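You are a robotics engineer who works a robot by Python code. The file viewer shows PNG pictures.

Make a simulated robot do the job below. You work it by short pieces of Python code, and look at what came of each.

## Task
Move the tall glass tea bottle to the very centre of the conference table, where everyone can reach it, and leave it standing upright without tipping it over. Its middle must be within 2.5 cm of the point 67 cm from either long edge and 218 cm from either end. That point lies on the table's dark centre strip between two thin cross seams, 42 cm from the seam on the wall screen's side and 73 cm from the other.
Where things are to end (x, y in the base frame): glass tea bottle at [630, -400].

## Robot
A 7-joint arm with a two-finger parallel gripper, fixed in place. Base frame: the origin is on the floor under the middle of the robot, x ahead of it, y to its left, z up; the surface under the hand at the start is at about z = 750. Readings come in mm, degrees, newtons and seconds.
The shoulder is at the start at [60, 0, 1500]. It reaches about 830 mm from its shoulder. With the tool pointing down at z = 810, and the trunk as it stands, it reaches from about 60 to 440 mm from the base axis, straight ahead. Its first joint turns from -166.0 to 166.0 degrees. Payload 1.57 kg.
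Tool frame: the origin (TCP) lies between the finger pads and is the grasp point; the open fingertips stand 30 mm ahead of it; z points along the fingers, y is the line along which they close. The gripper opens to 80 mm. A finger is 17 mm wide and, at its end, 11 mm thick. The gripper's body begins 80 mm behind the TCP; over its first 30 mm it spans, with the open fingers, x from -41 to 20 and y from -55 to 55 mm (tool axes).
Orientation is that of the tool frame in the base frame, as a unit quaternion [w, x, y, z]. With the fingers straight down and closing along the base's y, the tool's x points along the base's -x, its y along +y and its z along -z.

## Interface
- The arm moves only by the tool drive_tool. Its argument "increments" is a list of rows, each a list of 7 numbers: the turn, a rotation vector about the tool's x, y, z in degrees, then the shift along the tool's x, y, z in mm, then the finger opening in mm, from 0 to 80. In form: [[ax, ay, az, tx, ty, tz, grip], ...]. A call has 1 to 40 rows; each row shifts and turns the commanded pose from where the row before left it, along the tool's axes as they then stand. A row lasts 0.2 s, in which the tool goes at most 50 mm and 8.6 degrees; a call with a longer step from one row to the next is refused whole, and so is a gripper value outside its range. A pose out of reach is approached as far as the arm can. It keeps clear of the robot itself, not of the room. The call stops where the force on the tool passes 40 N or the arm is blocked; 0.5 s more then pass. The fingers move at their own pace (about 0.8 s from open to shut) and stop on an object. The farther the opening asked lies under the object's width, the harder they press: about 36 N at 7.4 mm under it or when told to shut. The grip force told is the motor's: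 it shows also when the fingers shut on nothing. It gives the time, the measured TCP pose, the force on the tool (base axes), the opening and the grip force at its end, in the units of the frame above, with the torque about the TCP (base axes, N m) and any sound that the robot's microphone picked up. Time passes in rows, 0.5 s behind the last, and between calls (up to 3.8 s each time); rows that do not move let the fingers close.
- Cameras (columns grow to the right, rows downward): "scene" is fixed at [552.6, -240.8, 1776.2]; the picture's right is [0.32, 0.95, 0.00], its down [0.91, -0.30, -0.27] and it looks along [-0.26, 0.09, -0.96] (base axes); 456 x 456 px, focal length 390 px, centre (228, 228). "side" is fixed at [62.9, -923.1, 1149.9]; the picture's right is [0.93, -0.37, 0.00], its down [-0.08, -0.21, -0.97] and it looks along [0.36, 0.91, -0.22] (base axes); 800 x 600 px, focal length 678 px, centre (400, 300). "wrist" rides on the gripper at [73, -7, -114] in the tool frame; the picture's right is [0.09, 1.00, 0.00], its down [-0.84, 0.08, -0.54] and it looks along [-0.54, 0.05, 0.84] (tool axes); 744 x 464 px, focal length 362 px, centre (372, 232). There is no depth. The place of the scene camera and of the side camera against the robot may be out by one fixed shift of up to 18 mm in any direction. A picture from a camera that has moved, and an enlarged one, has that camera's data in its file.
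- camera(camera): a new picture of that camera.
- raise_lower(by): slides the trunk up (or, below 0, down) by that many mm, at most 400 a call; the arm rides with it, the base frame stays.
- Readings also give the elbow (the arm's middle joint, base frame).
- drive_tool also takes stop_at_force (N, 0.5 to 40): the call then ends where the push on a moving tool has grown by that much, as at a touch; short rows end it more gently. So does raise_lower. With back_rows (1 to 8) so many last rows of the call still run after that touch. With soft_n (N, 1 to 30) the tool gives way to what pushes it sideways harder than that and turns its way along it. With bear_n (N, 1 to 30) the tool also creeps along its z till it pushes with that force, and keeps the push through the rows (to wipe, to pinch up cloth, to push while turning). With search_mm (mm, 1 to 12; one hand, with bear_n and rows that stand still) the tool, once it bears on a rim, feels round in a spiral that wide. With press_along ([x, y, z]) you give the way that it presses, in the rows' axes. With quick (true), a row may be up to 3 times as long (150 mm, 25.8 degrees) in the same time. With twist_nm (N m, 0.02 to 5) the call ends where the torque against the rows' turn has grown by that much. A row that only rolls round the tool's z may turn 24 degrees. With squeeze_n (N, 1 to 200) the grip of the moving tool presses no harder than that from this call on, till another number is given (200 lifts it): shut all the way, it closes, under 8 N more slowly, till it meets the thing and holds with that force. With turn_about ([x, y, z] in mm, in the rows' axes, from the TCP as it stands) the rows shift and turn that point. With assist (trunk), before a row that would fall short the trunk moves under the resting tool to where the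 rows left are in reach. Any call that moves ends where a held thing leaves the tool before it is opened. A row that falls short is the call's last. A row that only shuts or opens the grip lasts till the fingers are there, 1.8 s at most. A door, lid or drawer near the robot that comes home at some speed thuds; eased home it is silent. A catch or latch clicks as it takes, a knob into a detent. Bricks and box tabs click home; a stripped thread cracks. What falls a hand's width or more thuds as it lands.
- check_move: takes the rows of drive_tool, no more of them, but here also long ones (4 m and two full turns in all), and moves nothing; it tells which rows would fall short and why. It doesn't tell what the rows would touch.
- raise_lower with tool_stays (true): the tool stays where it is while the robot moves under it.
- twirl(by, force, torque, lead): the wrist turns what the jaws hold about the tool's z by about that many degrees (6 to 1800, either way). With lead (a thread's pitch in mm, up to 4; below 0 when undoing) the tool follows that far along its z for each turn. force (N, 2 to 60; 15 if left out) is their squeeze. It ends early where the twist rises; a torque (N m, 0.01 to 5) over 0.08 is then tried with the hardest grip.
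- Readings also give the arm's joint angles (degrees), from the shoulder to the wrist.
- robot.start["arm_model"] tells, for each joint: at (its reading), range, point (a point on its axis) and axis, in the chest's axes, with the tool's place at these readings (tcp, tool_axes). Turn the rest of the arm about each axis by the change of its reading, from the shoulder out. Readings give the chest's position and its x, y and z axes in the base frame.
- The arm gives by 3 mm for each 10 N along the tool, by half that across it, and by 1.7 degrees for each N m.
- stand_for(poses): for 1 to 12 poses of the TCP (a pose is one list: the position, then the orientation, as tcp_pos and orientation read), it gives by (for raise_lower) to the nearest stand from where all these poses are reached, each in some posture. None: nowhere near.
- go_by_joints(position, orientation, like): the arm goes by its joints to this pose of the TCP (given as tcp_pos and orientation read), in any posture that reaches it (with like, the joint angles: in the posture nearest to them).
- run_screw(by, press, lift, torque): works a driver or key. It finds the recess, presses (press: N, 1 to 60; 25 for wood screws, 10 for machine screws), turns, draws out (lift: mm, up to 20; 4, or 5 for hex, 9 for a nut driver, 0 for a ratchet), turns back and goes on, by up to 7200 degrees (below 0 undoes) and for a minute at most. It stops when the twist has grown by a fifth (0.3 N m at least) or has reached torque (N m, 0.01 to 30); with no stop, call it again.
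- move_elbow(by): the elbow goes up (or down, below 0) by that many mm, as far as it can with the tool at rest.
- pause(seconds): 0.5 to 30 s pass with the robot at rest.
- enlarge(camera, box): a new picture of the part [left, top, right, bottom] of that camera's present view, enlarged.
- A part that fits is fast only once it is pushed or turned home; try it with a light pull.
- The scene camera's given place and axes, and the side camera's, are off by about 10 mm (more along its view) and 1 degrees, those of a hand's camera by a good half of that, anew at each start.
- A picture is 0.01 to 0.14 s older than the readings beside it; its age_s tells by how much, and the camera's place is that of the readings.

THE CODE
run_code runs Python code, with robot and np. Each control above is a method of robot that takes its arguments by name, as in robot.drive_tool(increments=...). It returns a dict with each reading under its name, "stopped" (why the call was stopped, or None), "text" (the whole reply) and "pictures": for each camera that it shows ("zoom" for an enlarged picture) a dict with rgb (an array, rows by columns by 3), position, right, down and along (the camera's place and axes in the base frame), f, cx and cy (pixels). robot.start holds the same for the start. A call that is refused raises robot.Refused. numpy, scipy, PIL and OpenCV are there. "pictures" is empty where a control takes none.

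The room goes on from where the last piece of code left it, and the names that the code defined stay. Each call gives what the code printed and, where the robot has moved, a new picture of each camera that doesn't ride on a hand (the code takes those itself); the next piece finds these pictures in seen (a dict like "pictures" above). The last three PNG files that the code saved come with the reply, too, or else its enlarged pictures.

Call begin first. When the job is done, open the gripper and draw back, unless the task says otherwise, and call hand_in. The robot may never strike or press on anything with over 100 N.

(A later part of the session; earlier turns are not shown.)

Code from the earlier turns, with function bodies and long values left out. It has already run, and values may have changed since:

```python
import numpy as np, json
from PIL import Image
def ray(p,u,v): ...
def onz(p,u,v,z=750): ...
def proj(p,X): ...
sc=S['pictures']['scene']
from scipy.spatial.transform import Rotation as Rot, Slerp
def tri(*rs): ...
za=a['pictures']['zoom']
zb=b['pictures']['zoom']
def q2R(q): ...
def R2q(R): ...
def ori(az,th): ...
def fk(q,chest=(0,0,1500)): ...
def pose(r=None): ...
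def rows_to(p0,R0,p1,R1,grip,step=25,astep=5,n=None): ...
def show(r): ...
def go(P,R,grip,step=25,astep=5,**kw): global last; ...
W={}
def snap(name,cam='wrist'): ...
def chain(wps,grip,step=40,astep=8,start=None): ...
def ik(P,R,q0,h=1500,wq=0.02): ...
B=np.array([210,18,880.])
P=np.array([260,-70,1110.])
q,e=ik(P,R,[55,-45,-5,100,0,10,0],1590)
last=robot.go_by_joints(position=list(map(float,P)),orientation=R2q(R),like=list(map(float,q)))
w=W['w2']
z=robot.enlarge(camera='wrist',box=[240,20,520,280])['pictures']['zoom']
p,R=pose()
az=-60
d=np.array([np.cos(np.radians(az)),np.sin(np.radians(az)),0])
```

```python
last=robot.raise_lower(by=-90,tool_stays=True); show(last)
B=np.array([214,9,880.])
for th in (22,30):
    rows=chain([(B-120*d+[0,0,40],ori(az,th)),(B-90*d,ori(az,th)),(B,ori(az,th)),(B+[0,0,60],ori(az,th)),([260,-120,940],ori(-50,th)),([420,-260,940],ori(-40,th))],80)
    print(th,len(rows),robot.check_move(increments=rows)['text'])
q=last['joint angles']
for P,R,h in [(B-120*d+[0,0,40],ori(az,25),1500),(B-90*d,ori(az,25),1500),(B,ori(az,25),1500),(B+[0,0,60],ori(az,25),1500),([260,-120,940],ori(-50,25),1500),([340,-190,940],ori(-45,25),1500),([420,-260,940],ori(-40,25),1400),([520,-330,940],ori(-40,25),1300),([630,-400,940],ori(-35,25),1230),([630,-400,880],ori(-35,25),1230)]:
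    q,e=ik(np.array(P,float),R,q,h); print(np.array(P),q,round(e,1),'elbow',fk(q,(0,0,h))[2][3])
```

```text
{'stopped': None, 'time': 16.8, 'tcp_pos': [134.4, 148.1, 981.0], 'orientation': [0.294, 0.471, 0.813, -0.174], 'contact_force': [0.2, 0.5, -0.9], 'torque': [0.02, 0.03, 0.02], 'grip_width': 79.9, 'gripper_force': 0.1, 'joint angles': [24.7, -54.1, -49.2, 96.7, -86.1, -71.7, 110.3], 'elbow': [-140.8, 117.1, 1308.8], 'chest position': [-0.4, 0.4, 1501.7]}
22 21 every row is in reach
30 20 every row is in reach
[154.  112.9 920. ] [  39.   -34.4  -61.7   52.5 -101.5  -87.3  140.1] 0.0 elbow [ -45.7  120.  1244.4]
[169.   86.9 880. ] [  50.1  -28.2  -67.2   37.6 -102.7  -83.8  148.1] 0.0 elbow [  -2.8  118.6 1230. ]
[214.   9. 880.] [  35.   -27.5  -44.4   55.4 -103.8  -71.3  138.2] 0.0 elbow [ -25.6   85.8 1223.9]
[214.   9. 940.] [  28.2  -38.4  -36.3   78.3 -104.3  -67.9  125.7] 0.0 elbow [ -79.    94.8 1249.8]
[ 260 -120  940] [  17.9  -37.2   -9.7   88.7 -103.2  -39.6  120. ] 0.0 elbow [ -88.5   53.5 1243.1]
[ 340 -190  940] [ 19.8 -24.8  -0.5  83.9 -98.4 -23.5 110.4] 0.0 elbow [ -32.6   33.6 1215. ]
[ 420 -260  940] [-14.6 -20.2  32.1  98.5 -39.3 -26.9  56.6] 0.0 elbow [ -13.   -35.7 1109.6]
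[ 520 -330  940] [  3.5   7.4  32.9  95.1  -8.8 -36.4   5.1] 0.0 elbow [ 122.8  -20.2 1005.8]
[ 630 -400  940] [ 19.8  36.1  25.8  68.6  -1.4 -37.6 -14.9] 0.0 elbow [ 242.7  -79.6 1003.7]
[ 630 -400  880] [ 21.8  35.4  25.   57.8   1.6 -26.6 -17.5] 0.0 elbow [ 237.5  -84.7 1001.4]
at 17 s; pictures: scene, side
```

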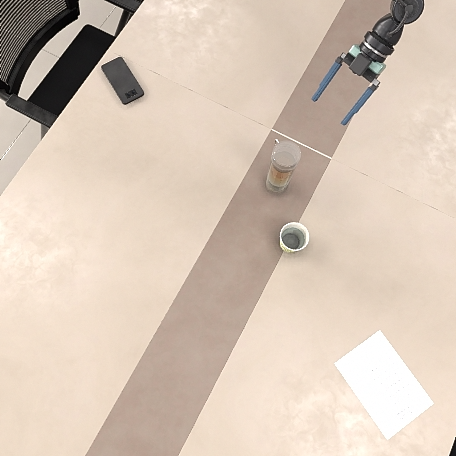

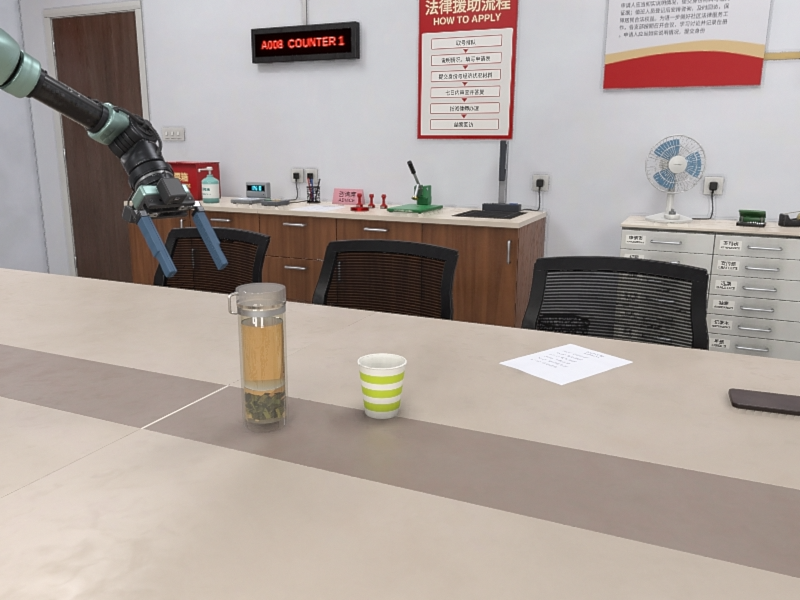

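```python
TH=25
go(B-130*d+[0,0,40],ori(az,TH),80,step=15,astep=3)
go(B-90*d,ori(az,TH),80,step=12,astep=3)
last=robot.pause(seconds=0.5); show(last)
snap('w5')
z=robot.enlarge(camera='side',box=[130,200,430,450])['pictures']['zoom']; W['s5']=z; Image.fromarray(z['rgb']).save('s5.png')
```

```text
{'stopped': None, 'time': 19.0, 'tcp_pos': [150.5, 122.9, 920.4], 'orientation': [0.465, 0.424, 0.729, -0.27], 'contact_force': [0.7, 0.0, 0.8], 'torque': [0.0, 0.02, 0.01], 'grip_width': 79.9, 'gripper_force': 0.0, 'joint angles': [43.3, -35.1, -63.3, 48.4, -104.1, -87.6, 142.5], 'elbow': [-41.6, 129.6, 1248.2], 'chest position': [-0.4, 0.3, 1501.7]}
{'stopped': None, 'time': 20.4, 'tcp_pos': [167.9, 85.8, 879.6], 'orientation': [0.467, 0.419, 0.732, -0.267], 'contact_force': [-0.9, -0.5, -0.2], 'torque': [-0.01, 0.01, 0.0], 'grip_width': 79.9, 'gripper_force': 0.2, 'joint angles': [51.1, -28.0, -67.4, 36.0, -103.9, -83.6, 149.2], 'elbow': [0.3, 120.0, 1232.2], 'chest position': [-0.3, 0.3, 1501.7]}
{'stopped': None, 'time': 20.9, 'tcp_pos': [167.7, 86.0, 879.6], 'orientation': [0.467, 0.419, 0.731, -0.268], 'contact_force': [-1.2, 0.5, 1.0], 'torque': [-0.01, 0.02, 0.0], 'grip_width': 79.9, 'gripper_force': 0.1, 'joint angles': [51.0, -28.0, -67.3, 36.2, -103.8, -83.6, 149.1], 'elbow': [-2.5, 118.2, 1231.1], 'chest position': [-0.4, 0.4, 1501.7]}
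at 21 s; pictures: scene, side, w5.png, s5.png
```

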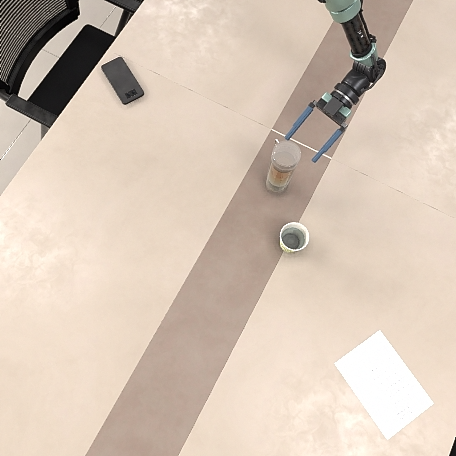

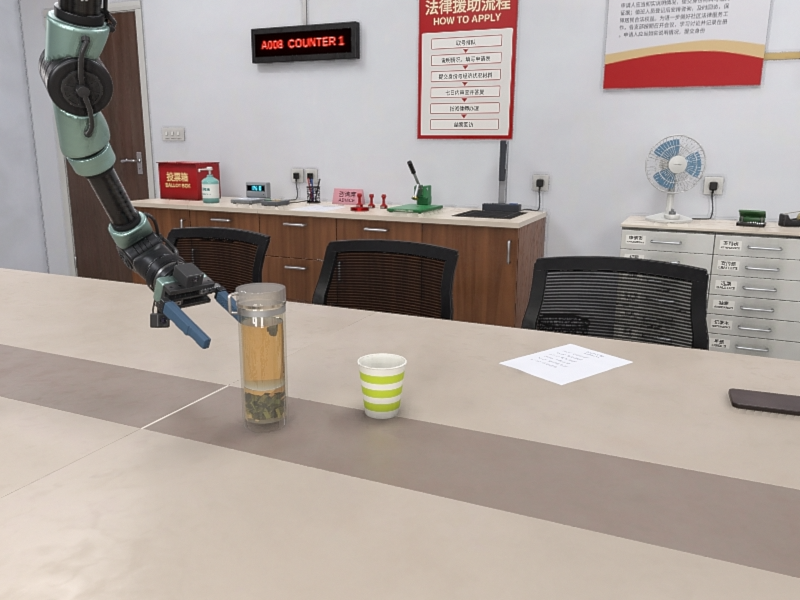

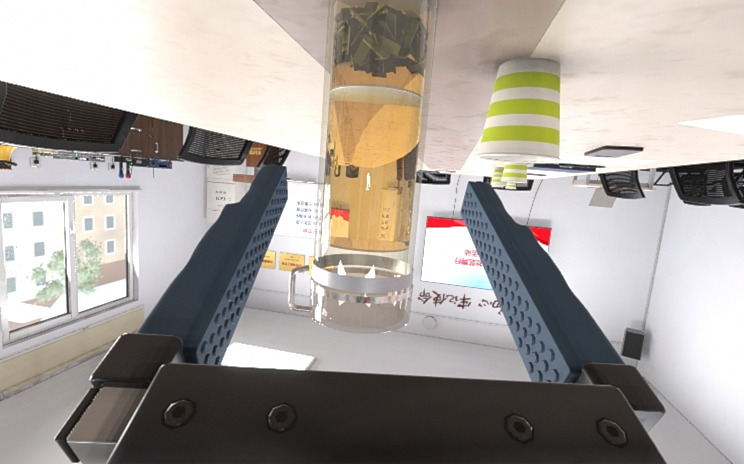

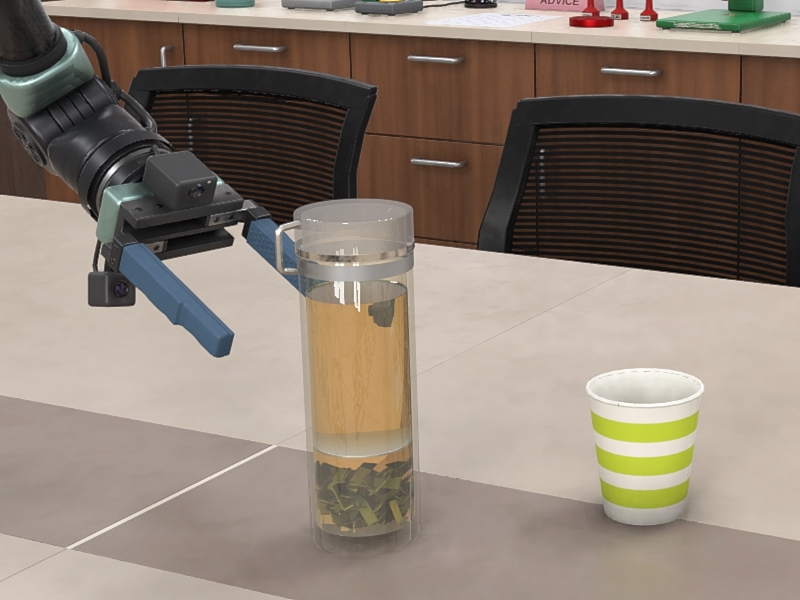

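```python
z=robot.enlarge(camera='wrist',box=[250,150,490,340])['pictures']['zoom']; W['z5']=z; Image.fromarray(z['rgb']).save('z5.png')
print({k:v for k,v in z.items() if k!='rgb'})
np.set_printoptions(precision=2)
def tang(p,u,v):
    o,dd=ray(p,u,v); h=dd[:2]/np.linalg.norm(dd[:2]); return o[:2],np.array([-h[1],h[0]])
obs=[(W['w5'],311,280,-1),(W['w5'],413,285,1),(W['z4'],272,357,-1),(W['z4'],411,372,1),(W['w3'],327,143,-1),(W['w3'],404,150,1)]
A=[];bb=[]
for p_,u,v,s in obs:
    o,n=tang(p_,u,v); A.append([n[0],n[1],s]); bb.append(n@o)
x=np.linalg.lstsq(np.array(A),np.array(bb),rcond=None)[0]; print(x,np.array(A)@x-bb)
p,R=pose()
for y in (-45,45):
    X=p+R.apply([0,y,30]); print(X,proj(W['s5'],X),proj(sc,X))
z=robot.enlarge(camera='scene',box=[250,90,360,200])['pictures']['zoom']; W['c5']=z; Image.fromarray(z['rgb']).save('c5.png')
for y in (-45,45):
    X=p+R.apply([0,y,30]); print(proj(z,X))
```

```text
{'position': array([ 93.8, 198.9, 861.7]), 'right': array([ 0.8,  0.5, -0.1]), 'down': array([-0. ,  0.2,  1. ]), 'along': array([ 0.5, -0.8,  0.1]), 'f': 883.7, 'cx': 376.9, 'cy': 200.3, 'age_s': 0.014}
[216.9    4.28  33.43] [-0.6   0.12 -0.4  -0.21  0.99  0.09]
[142.61  39.77 867.02] [219.66 355.02] [280.98 145.63]
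[220.28  85.23 866.98] [338.55 322.47] [308.53 166.8 ]
[128.43 230.63]
[242.62 318.39]
at 21 s; pictures: z5.png, c5.png
```

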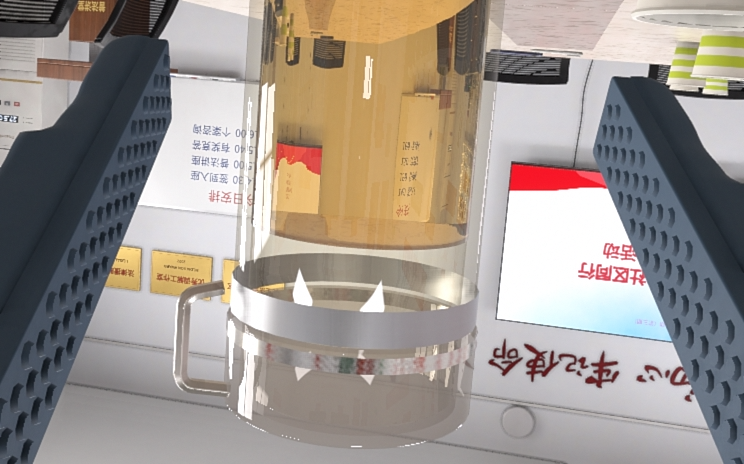

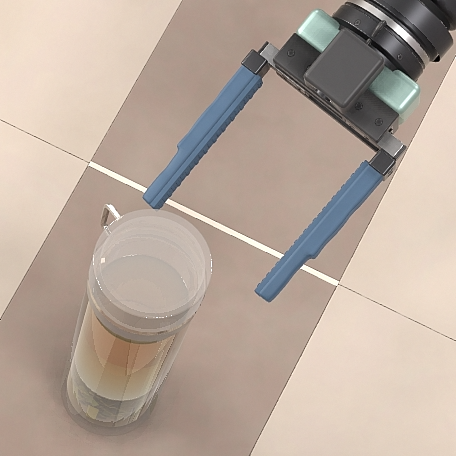

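```python
c5=W['c5'];s5=W['s5']
rt=tri(ray(c5,156-22,262+24),ray(s5,353-3,211+10)); print('top corrected',rt)
print('bottom',tri(ray(c5,108-21,392+23),ray(s5,367-3,536+10)))
B=np.array([214,4,880.])
go(B-45*d,ori(az,TH),80,step=6,astep=3,stop_at_force=4)
last=robot.pause(seconds=0.5); show(last)
snap('w6')
z=robot.enlarge(camera='scene',box=[240,100,350,210])['pictures']['zoom']; W['c6']=z; Image.fromarray(z['rgb']).save('c6.png')
```

```text
top corrected (array([215.31,   4.21, 950.55]), [np.float64(1.9413416537988066), np.float64(1.941341653798765)])
bottom (array([213.27,  -0.6 , 751.52]), [np.float64(2.2824425681845115), np.float64(2.2824425681844254)])
{'stopped': None, 'time': 23.3, 'tcp_pos': [191.8, 43.8, 878.7], 'orientation': [0.466, 0.422, 0.73, -0.269], 'contact_force': [-0.1, 0.6, 0.3], 'torque': [0.02, 0.04, -0.01], 'grip_width': 79.9, 'gripper_force': 0.2, 'joint angles': [38.1, -27.3, -53.7, 49.3, -101.5, -77.9, 141.9], 'elbow': [-21.6, 92.7, 1223.3], 'chest position': [0.4, 0.9, 1499.7]}
{'stopped': None, 'time': 23.8, 'tcp_pos': [191.7, 43.9, 878.7], 'orientation': [0.466, 0.423, 0.729, -0.269], 'contact_force': [0.2, 0.1, -0.6], 'torque': [-0.01, 0.03, -0.03], 'grip_width': 79.9, 'gripper_force': 0.1, 'joint angles': [38.1, -27.3, -53.7, 49.3, -101.5, -77.9, 142.0], 'elbow': [-23.2, 97.5, 1224.6], 'chest position': [0.3, 1.0, 1499.7]}
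at 24 s; pictures: scene, side, w6.png, c6.png
```

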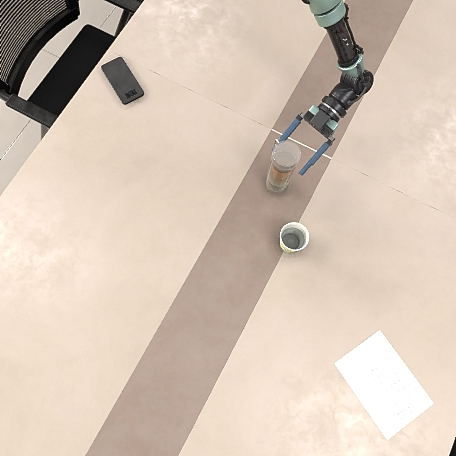

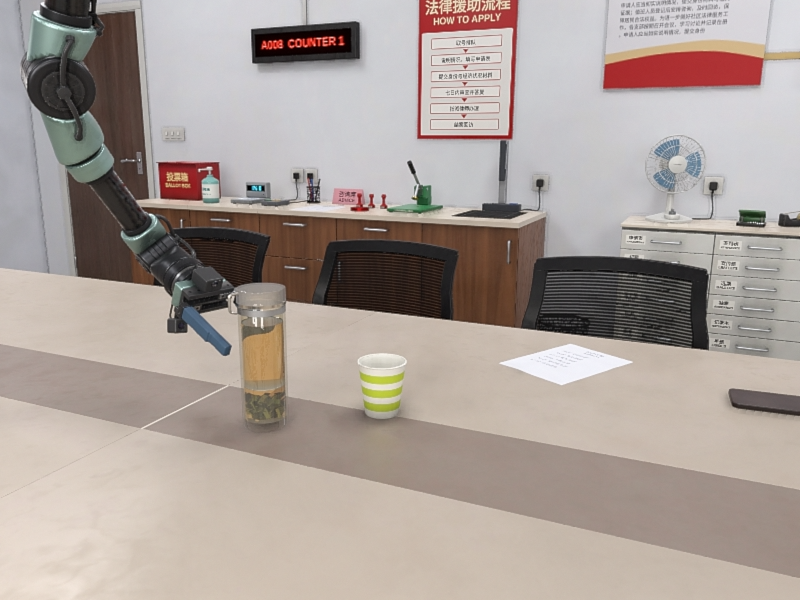

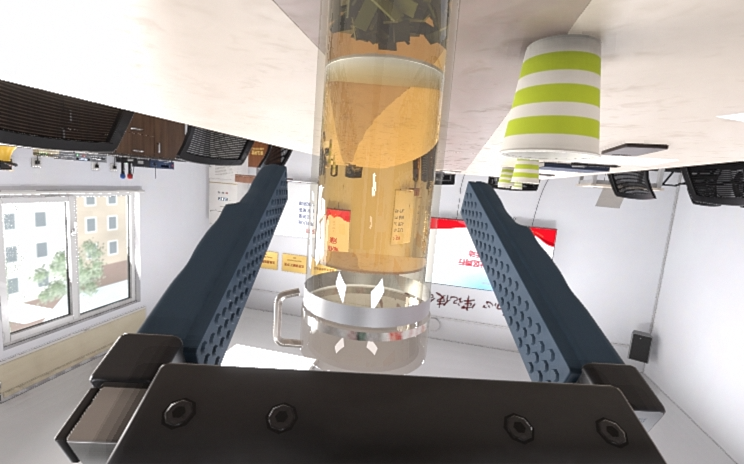

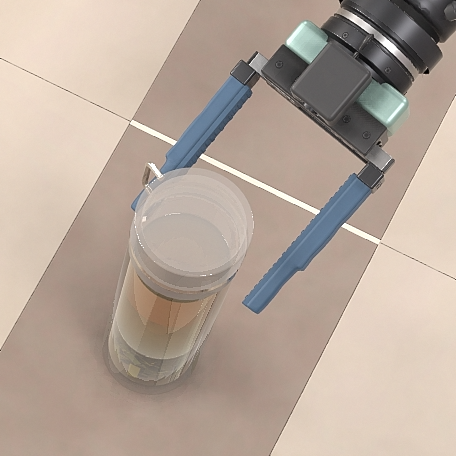

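```python
B=np.array([214.5,3.5,880.])
go(B,ori(az,TH),80,step=5,astep=3,stop_at_force=3)
last=robot.pause(seconds=0.5); show(last)
snap('w7')
z=robot.enlarge(camera='scene',box=[240,100,350,210])['pictures']['zoom']; W['c7']=z; Image.fromarray(z['rgb']).save('c7.png')
z=robot.enlarge(camera='side',box=[130,200,430,450])['pictures']['zoom']; W['s7']=z; Image.fromarray(z['rgb']).save('s7.png')
```

```text
{'stopped': None, 'time': 26.3, 'tcp_pos': [215.0, 3.7, 880.0], 'orientation': [0.465, 0.42, 0.732, -0.268], 'contact_force': [0.2, -0.7, 0.6], 'torque': [0.02, 0.05, -0.01], 'grip_width': 79.9, 'gripper_force': 0.0, 'joint angles': [30.1, -26.7, -42.9, 57.4, -100.0, -72.0, 136.6], 'elbow': [-27.5, 74.5, 1221.7], 'chest position': [0.4, 1.0, 1499.7]}
{'stopped': None, 'time': 26.8, 'tcp_pos': [215.1, 3.6, 879.9], 'orientation': [0.464, 0.42, 0.732, -0.267], 'contact_force': [-0.4, -0.7, -0.3], 'torque': [-0.03, 0.0, -0.01], 'grip_width': 79.9, 'gripper_force': 0.1, 'joint angles': [30.2, -26.6, -43.0, 57.3, -100.0, -72.0, 136.7], 'elbow': [-30.1, 75.2, 1221.4], 'chest position': [0.4, 1.0, 1499.7]}
at 27 s; pictures: scene, side, w7.png, c7.png, s7.png
```

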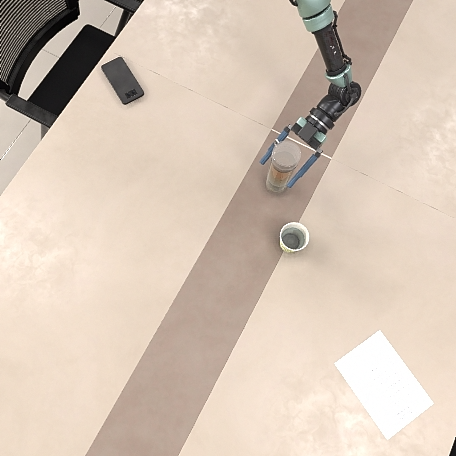

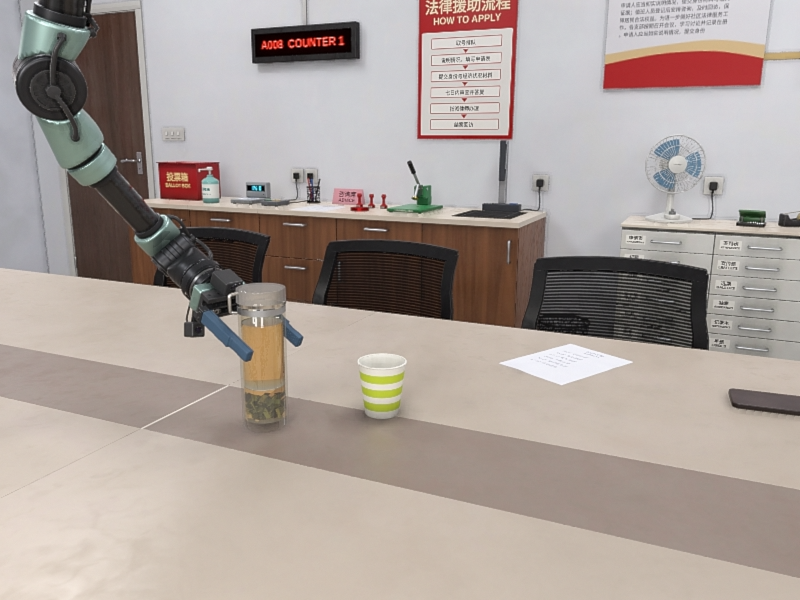

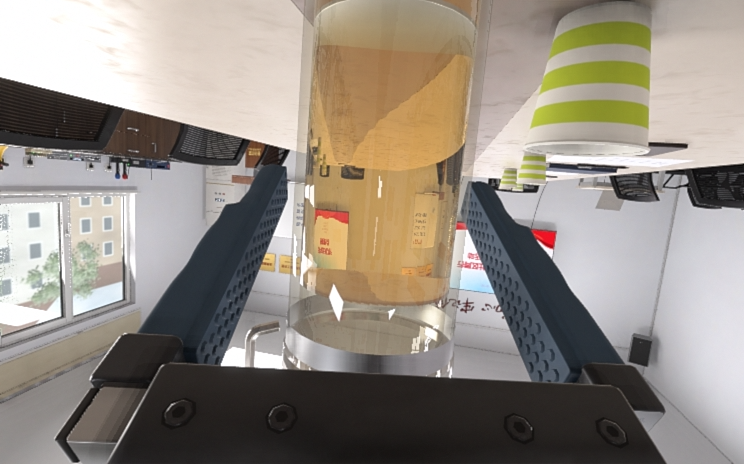

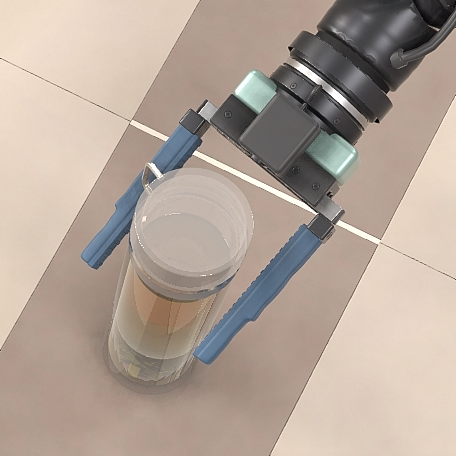

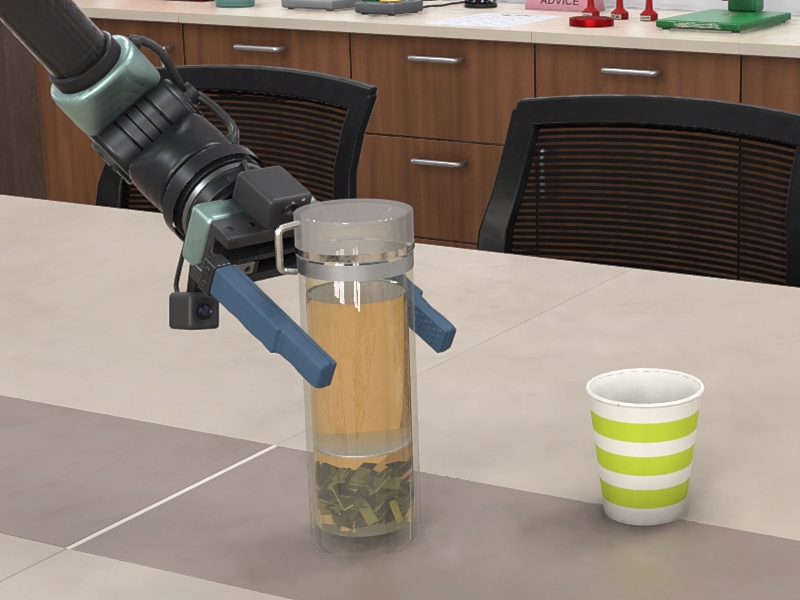

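```python
rows=[[0,0,0,0,0,0,g] for g in (76,72,68,64,60,56,52,52,52)]
last=robot.drive_tool(increments=rows); show(last)
G=50
last=robot.drive_tool(increments=[[0,0,0,0,0,0,G]]*3); show(last)
Pg,Rg=pose()
snap('w8')
go(Pg+[0,0,15],Rg,G,step=3)
last=robot.pause(seconds=1); show(last)
snap('w9')
z=robot.enlarge(camera='side',box=[130,200,430,450])['pictures']['zoom']; W['s9']=z; Image.fromarray(z['rgb']).save('s9.png')
```

```text
{'stopped': None, 'time': 29.1, 'tcp_pos': [215.3, 3.8, 880.0], 'orientation': [0.465, 0.419, 0.732, -0.268], 'contact_force': [-0.9, -0.9, 5.0], 'torque': [0.08, -0.02, 0.15], 'grip_width': 63.1, 'gripper_force': 35.4, 'joint angles': [30.3, -26.5, -43.2, 57.1, -100.0, -72.2, 136.8], 'elbow': [-28.3, 73.4, 1220.4], 'chest position': [0.2, 1.0, 1499.7]}
{'stopped': None, 'time': 29.8, 'tcp_pos': [215.3, 3.8, 880.0], 'orientation': [0.465, 0.419, 0.733, -0.267], 'contact_force': [1.4, 0.4, 3.5], 'torque': [-0.2, 0.05, -0.02], 'grip_width': 63.0, 'gripper_force': 35.8, 'joint angles': [30.3, -26.5, -43.2, 57.1, -100.0, -72.2, 136.8], 'elbow': [-28.3, 73.4, 1220.4], 'chest position': [0.2, 1.0, 1499.7]}
{'stopped': None, 'time': 31.3, 'tcp_pos': [214.9, 5.0, 896.6], 'orientation': [0.464, 0.421, 0.732, -0.268], 'contact_force': [0.8, -0.1, -0.3], 'torque': [0.03, 0.02, -0.02], 'grip_width': 64.5, 'gripper_force': 0.1, 'joint angles': [27.4, -29.7, -39.9, 63.9, -100.1, -71.4, 133.2], 'elbow': [-46.2, 78.4, 1227.3], 'chest position': [0.3, 1.0, 1499.7]}
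{'stopped': None, 'time': 32.4, 'tcp_pos': [214.8, 5.0, 896.5], 'orientation': [0.464, 0.421, 0.732, -0.268], 'contact_force': [-0.5, -0.2, 0.5], 'torque': [-0.02, 0.0, 0.03], 'grip_width': 62.8, 'gripper_force': 35.6, 'joint angles': [27.4, -29.7, -39.9, 63.9, -100.1, -71.4, 133.2], 'elbow': [-46.2, 78.4, 1227.3], 'chest position': [0.3, 1.0, 1499.7]}
at 32 s; pictures: scene, side, w8.png, w9.png, s9.png
```

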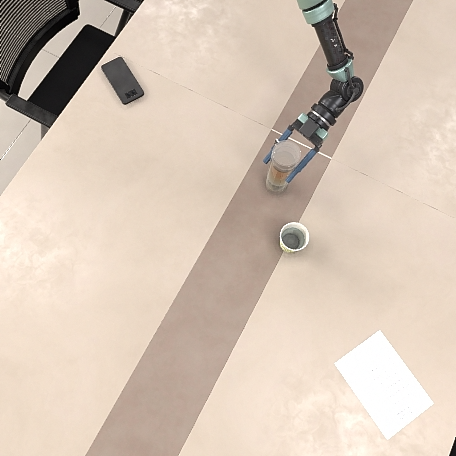

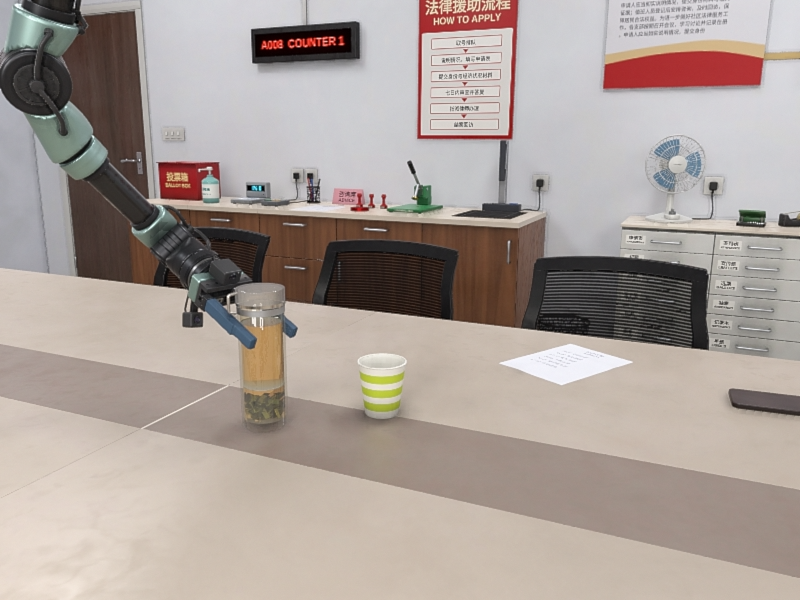

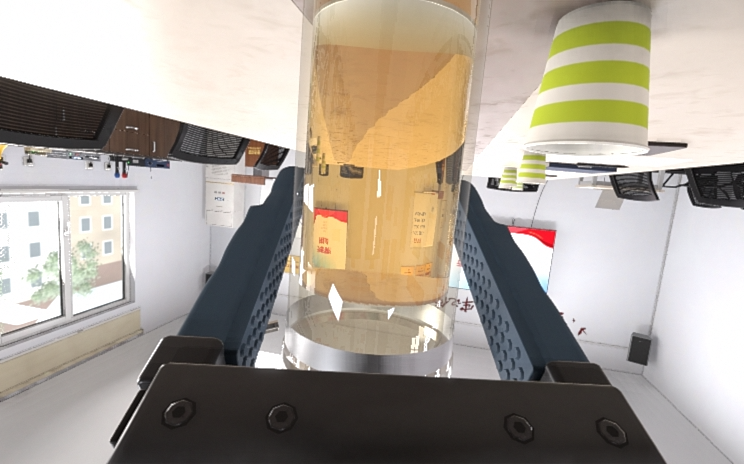

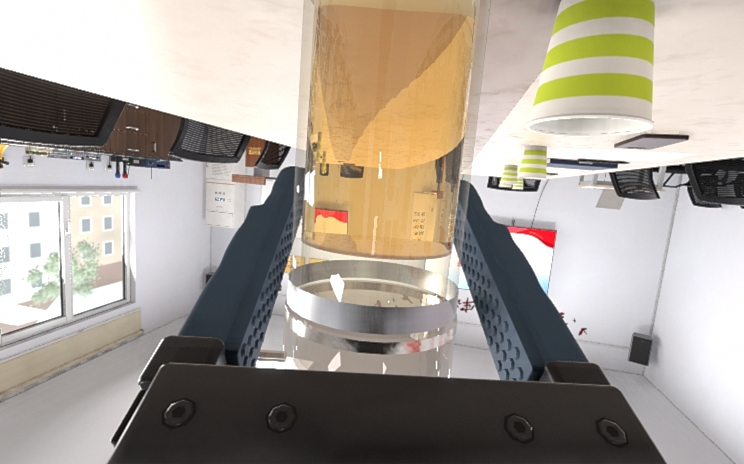

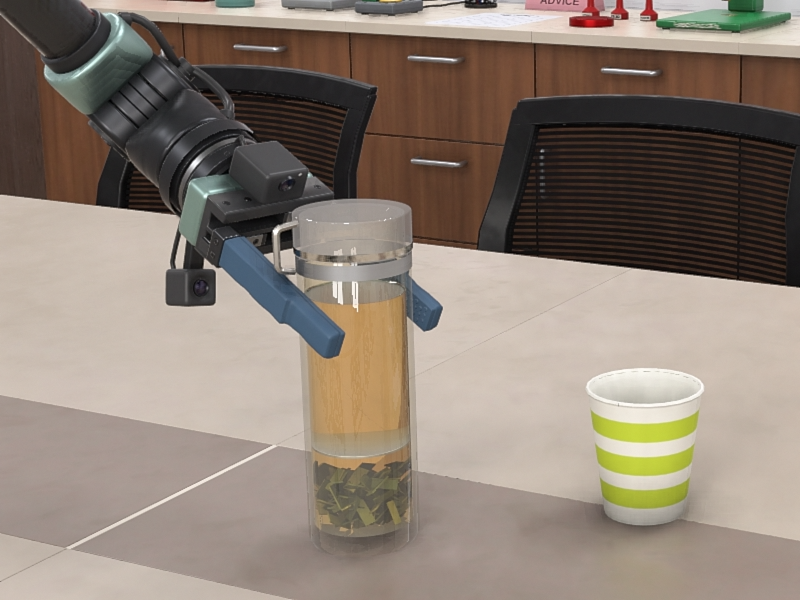

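```python
last=robot.drive_tool(increments=[[0,0,0,0,0,0,80]]*3); show(last)
go([214.5,4.0,880],ori(az,TH),80,step=4,stop_at_force=3)
last=robot.drive_tool(increments=[[0,0,0,0,0,0,g] for g in (75,70,65,60,54,0,0,0,0)]); show(last)
for i in range(2):
    last=robot.pause(seconds=1); show(last)
G=0
Pg,Rg=pose()
snap('w8')
go(Pg+[0,0,15],Rg,G,step=3)
last=robot.pause(seconds=1); show(last)
snap('w9')
z=robot.enlarge(camera='side',box=[130,200,430,450])['pictures']['zoom']; W['s9']=z; Image.fromarray(z['rgb']).save('s9.png')
```

```text
{'stopped': None, 'time': 33.4, 'tcp_pos': [214.8, 5.0, 896.5], 'orientation': [0.464, 0.421, 0.732, -0.268], 'contact_force': [-0.4, -0.8, -0.5], 'torque': [0.0, -0.01, 0.01], 'grip_width': 79.7, 'gripper_force': 0.1, 'joint angles': [27.4, -29.7, -39.9, 63.9, -100.1, -71.4, 133.2], 'elbow': [-46.2, 78.4, 1227.3], 'chest position': [0.3, 1.0, 1499.7]}
{'stopped': None, 'time': 34.8, 'tcp_pos': [213.4, 2.1, 878.9], 'orientation': [0.464, 0.421, 0.732, -0.268], 'contact_force': [0.1, 0.6, 0.0], 'torque': [0.0, -0.04, -0.02], 'grip_width': 79.7, 'gripper_force': 0.0, 'joint angles': [29.8, -26.1, -43.4, 56.5, -99.4, -72.4, 137.2], 'elbow': [-29.7, 76.0, 1218.8], 'chest position': [0.3, 1.0, 1499.7]}
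{'stopped': None, 'time': 36.8, 'tcp_pos': [213.7, 2.3, 878.9], 'orientation': [0.464, 0.42, 0.733, -0.268], 'contact_force': [-0.2, 0.0, -0.1], 'torque': [-0.03, -0.02, 0.01], 'grip_width': 62.8, 'gripper_force': 35.9, 'joint angles': [29.9, -26.0, -43.5, 56.5, -99.3, -72.5, 137.1], 'elbow': [-29.7, 76.0, 1218.8], 'chest position': [0.3, 1.0, 1499.7]}
{'stopped': None, 'time': 37.8, 'tcp_pos': [213.6, 2.5, 878.9], 'orientation': [0.464, 0.42, 0.732, -0.268], 'contact_force': [0.4, 0.0, -0.1], 'torque': [0.03, 0.06, -0.06], 'grip_width': 62.8, 'gripper_force': 36.0, 'joint angles': [29.9, -26.0, -43.5, 56.4, -99.3, -72.5, 137.1], 'elbow': [-29.7, 76.0, 1218.8], 'chest position': [0.3, 1.1, 1499.7]}
{'stopped': None, 'time': 38.8, 'tcp_pos': [213.7, 2.5, 878.9], 'orientation': [0.464, 0.42, 0.732, -0.268], 'contact_force': [0.6, 1.4, -0.1], 'torque': [0.02, -0.05, 0.05], 'grip_width': 62.8, 'gripper_force': 35.6, 'joint angles': [30.0, -26.0, -43.5, 56.5, -99.3, -72.5, 137.1], 'elbow': [-29.7, 76.0, 1218.8], 'chest position': [0.4, 1.1, 1499.7]}
{'stopped': None, 'time': 40.1, 'tcp_pos': [214.0, 2.4, 895.3], 'orientation': [0.464, 0.42, 0.732, -0.268], 'contact_force': [0.6, 1.4, -5.8], 'torque': [0.0, 0.02, -0.01], 'grip_width': 62.8, 'gripper_force': 36.1, 'joint angles': [27.0, -29.1, -40.0, 63.1, -99.5, -71.6, 133.5], 'elbow': [-42.5, 77.6, 1222.2], 'chest position': [0.6, 1.0, 1499.7]}
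{'stopped': None, 'time': 41.1, 'tcp_pos': [214.2, 2.5, 895.2], 'orientation': [0.464, 0.42, 0.732, -0.268], 'contact_force': [0.0, 0.1, -6.8], 'torque': [0.0, -0.01, 0.02], 'grip_width': 62.8, 'gripper_force': 35.8, 'joint angles': [27.0, -29.1, -40.1, 63.1, -99.5, -71.7, 133.6], 'elbow': [-42.5, 77.6, 1222.2], 'chest position': [0.6, 1.0, 1499.7]}
at 41 s; pictures: scene, side, w8.png, w9.png, s9.png
```

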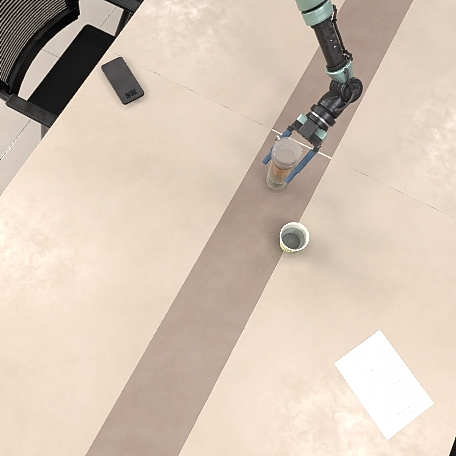

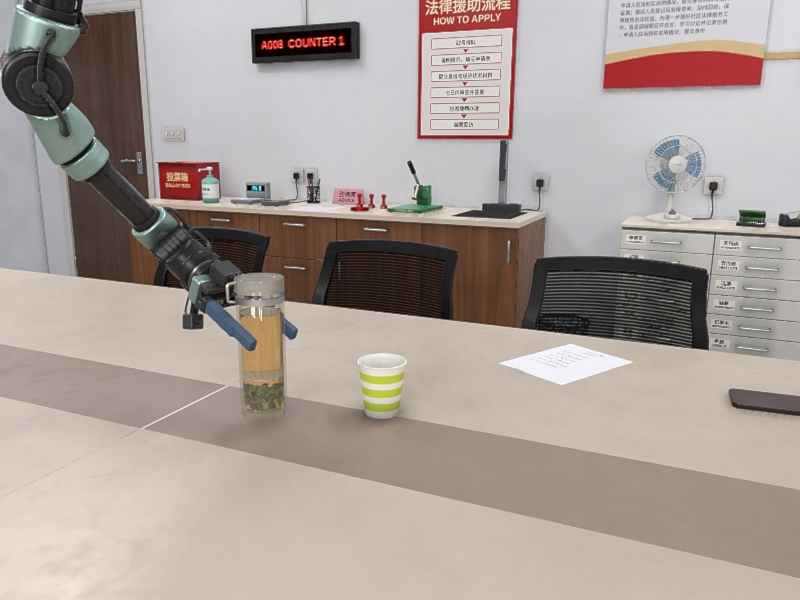

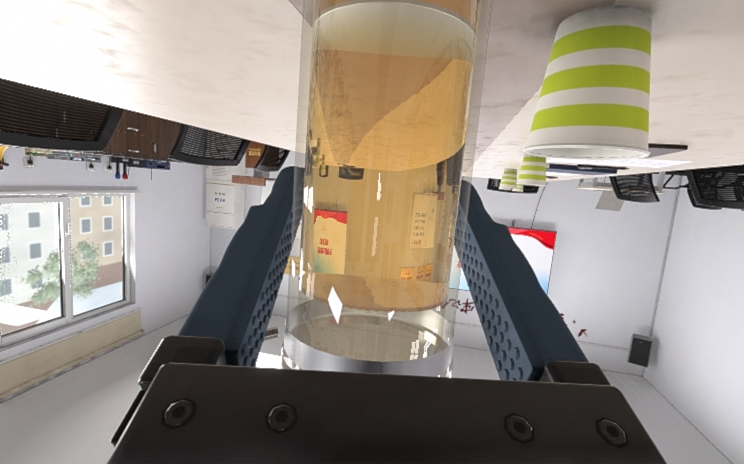

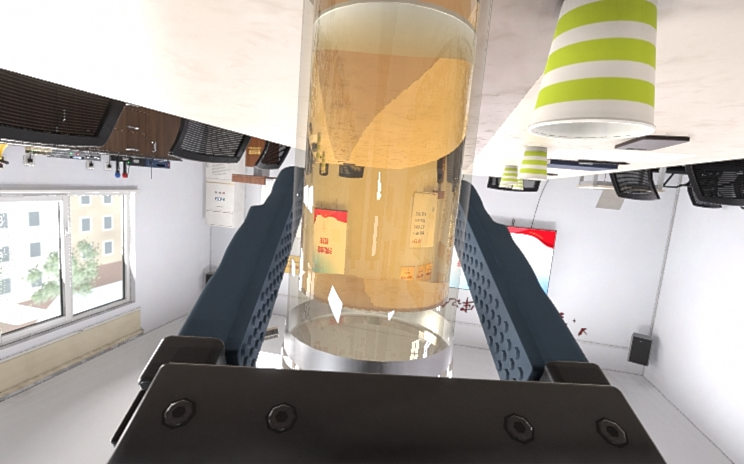

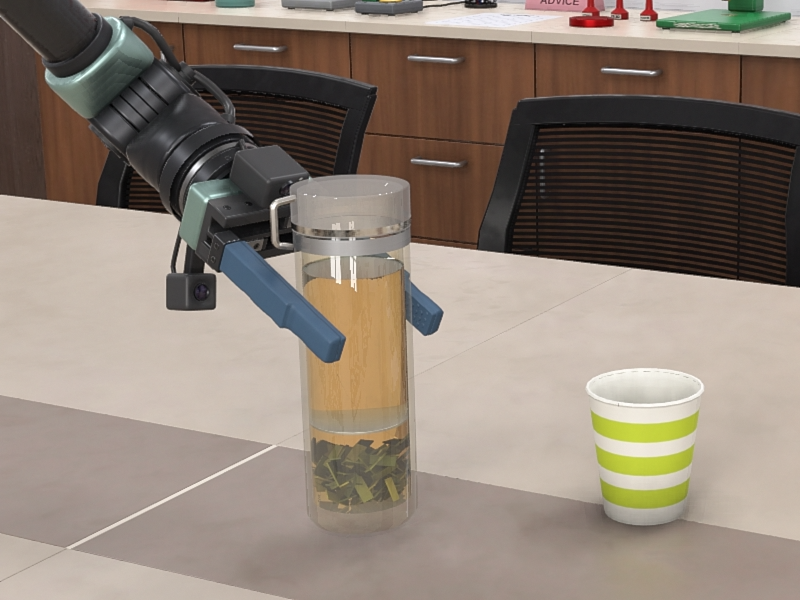

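```python
Rg0=Rg
def Raz(a): return Rot.from_euler('z',a+60,degrees=True)*Rg0
go([214,2,945],Raz(-60),G,step=8)
go([255,-125,945],Raz(-52),G,step=10,astep=2)
go([340,-195,945],Raz(-45),G,step=10,astep=2)
last=robot.pause(seconds=0.5); show(last)
snap('w10')
```

```text
{'stopped': None, 'time': 42.9, 'tcp_pos': [213.5, 1.7, 944.6], 'orientation': [0.464, 0.42, 0.732, -0.268], 'contact_force': [0.1, -0.8, -7.0], 'torque': [-0.02, -0.02, 0.0], 'grip_width': 62.8, 'gripper_force': 36.4, 'joint angles': [23.1, -37.8, -34.9, 80.9, -100.2, -69.3, 123.6], 'elbow': [-82.2, 81.4, 1245.8], 'chest position': [-0.3, 0.2, 1501.1]}
{'stopped': None, 'time': 46.1, 'tcp_pos': [255.6, -124.0, 944.7], 'orientation': [0.482, 0.371, 0.759, -0.235], 'contact_force': [-0.1, 0.4, -7.0], 'torque': [0.0, 0.0, -0.02], 'grip_width': 62.8, 'gripper_force': 35.4, 'joint angles': [12.4, -37.2, -8.7, 90.2, -96.7, -44.3, 117.6], 'elbow': [-93.4, 40.3, 1241.8], 'chest position': [-0.3, -0.1, 1500.9]}
{'stopped': None, 'time': 49.0, 'tcp_pos': [339.7, -196.7, 945.5], 'orientation': [0.495, 0.322, 0.78, -0.205], 'contact_force': [0.1, 0.3, -6.5], 'torque': [0.01, 0.0, -0.01], 'grip_width': 62.8, 'gripper_force': 35.5, 'joint angles': [10.0, -25.4, 4.8, 85.6, -90.3, -26.5, 106.4], 'elbow': [-37.7, 15.6, 1211.9], 'chest position': [-0.1, -0.1, 1500.9]}
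{'stopped': None, 'time': 49.5, 'tcp_pos': [339.5, -196.5, 945.5], 'orientation': [0.495, 0.322, 0.78, -0.205], 'contact_force': [0.0, 0.0, -6.9], 'torque': [0.02, -0.01, -0.04], 'grip_width': 62.8, 'gripper_force': 35.9, 'joint angles': [10.0, -25.4, 4.8, 85.6, -90.3, -26.5, 106.5], 'elbow': [-37.7, 15.6, 1211.9], 'chest position': [-0.1, -0.1, 1500.9]}
at 50 s; pictures: scene, side, w10.png
```

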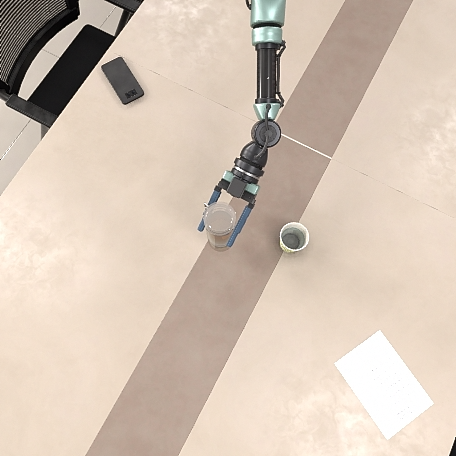

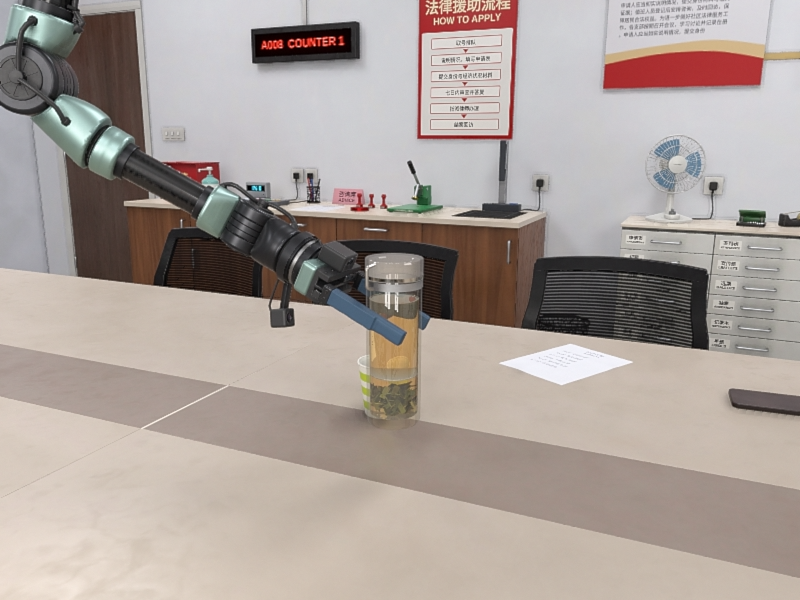

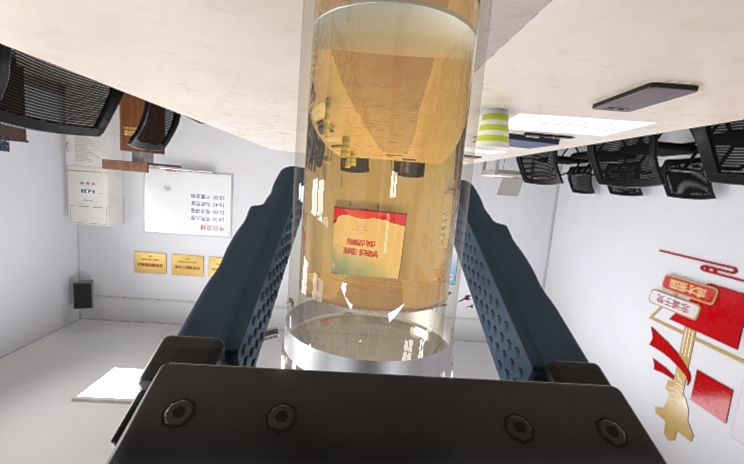

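```python
last=robot.raise_lower(by=-120,tool_stays=True); show(last)
go([450,-275,945],Raz(-42),G,step=10,astep=2)
last=robot.raise_lower(by=-130,tool_stays=True); show(last)
rows=chain([([630,-400,945],Raz(-38)),([630,-400,872],Raz(-38))],G)
print(robot.check_move(increments=rows)['text'])
```

```text
{'stopped': None, 'time': 51.9, 'tcp_pos': [339.4, -196.6, 946.0], 'orientation': [0.495, 0.32, 0.782, -0.203], 'contact_force': [0.6, -0.3, -7.1], 'torque': [0.0, -0.01, 0.01], 'grip_width': 62.8, 'gripper_force': 35.8, 'joint angles': [9.5, -35.3, 5.5, 116.4, -53.2, -32.9, 65.4], 'elbow': [-86.8, 22.2, 1117.4], 'chest position': [0.2, -0.5, 1379.5]}
{'stopped': None, 'time': 55.3, 'tcp_pos': [450.9, -275.4, 945.5], 'orientation': [0.503, 0.302, 0.787, -0.193], 'contact_force': [0.6, 0.2, -6.3], 'torque': [-0.01, 0.02, 0.01], 'grip_width': 62.8, 'gripper_force': 35.5, 'joint angles': [0.8, -11.4, 23.9, 98.2, -30.8, -28.2, 39.6], 'elbow': [25.1, -14.0, 1081.2], 'chest position': [0.2, -0.6, 1379.5]}
{'stopped': None, 'time': 57.9, 'tcp_pos': [449.3, -274.1, 945.4], 'orientation': [0.503, 0.302, 0.786, -0.193], 'contact_force': [-0.1, -0.6, -6.2], 'torque': [0.0, 0.0, -0.02], 'grip_width': 62.8, 'gripper_force': 35.6, 'joint angles': [-3.8, -9.5, 30.4, 121.4, -15.7, -50.9, 21.2], 'elbow': [37.5, -17.7, 948.8], 'chest position': [-0.2, -0.3, 1250.4]}
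every row is in reach
at 58 s; pictures: scene, side
```

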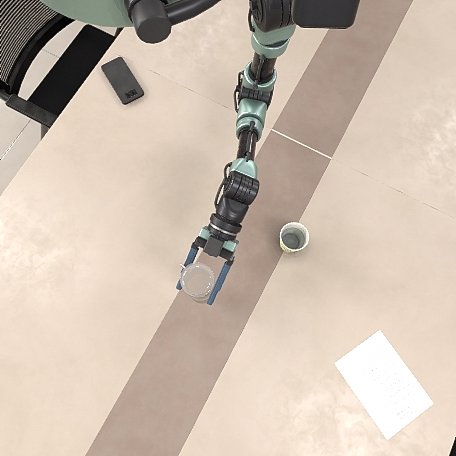

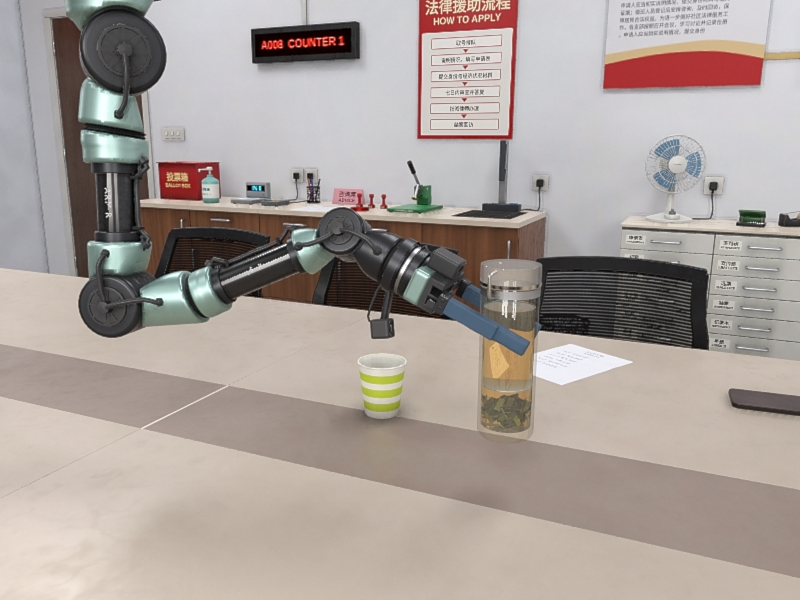

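```python
go([630,-400,945],Raz(-38),G,step=10,astep=2)
go([630,-400,898],Raz(-38),G,step=6,astep=2)
last=robot.pause(seconds=1); show(last)
snap('w11')
z=robot.enlarge(camera='side',box=[560,260,800,560])['pictures']['zoom']; W['s11']=z; Image.fromarray(z['rgb']).save('s11.png')
z=robot.enlarge(camera='scene',box=[110,320,246,456])['pictures']['zoom']; W['c11']=z; Image.fromarray(z['rgb']).save('c11.png')
p,R=pose(); print('bottle axis', (R*Rg0.inv()).apply([0,0,1])*100)
```

```text
{'stopped': None, 'time': 62.8, 'tcp_pos': [631.8, -400.4, 943.0], 'orientation': [0.503, 0.273, 0.801, -0.176], 'contact_force': [1.0, 1.4, -6.3], 'torque': [0.01, -0.01, 0.02], 'grip_width': 62.7, 'gripper_force': 35.6, 'joint angles': [15.7, 37.2, 31.7, 65.7, -8.4, -34.1, -11.8], 'elbow': [249.1, -70.2, 1025.3], 'chest position': [-0.0, -0.5, 1250.4]}
{'stopped': None, 'time': 65.1, 'tcp_pos': [628.4, -400.9, 898.4], 'orientation': [0.507, 0.27, 0.8, -0.174], 'contact_force': [0.5, -0.3, -6.3], 'torque': [-0.01, 0.03, -0.03], 'grip_width': 62.7, 'gripper_force': 35.4, 'joint angles': [17.9, 35.9, 30.6, 58.1, -5.0, -25.7, -14.0], 'elbow': [245.6, -75.9, 1023.3], 'chest position': [-0.0, -0.5, 1250.4]}
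{'stopped': None, 'time': 66.1, 'tcp_pos': [629.0, -400.2, 898.1], 'orientation': [0.508, 0.27, 0.8, -0.174], 'contact_force': [-0.5, 0.7, -6.4], 'torque': [-0.08, 0.03, -0.03], 'grip_width': 62.7, 'gripper_force': 35.6, 'joint angles': [17.9, 35.8, 30.6, 58.5, -4.9, -26.0, -13.9], 'elbow': [245.6, -75.9, 1023.3], 'chest position': [-0.0, -0.4, 1250.4]}
bottle axis [ -0.03   0.21 100.  ]
at 66 s; pictures: scene, side, w11.png, s11.png, c11.png
```

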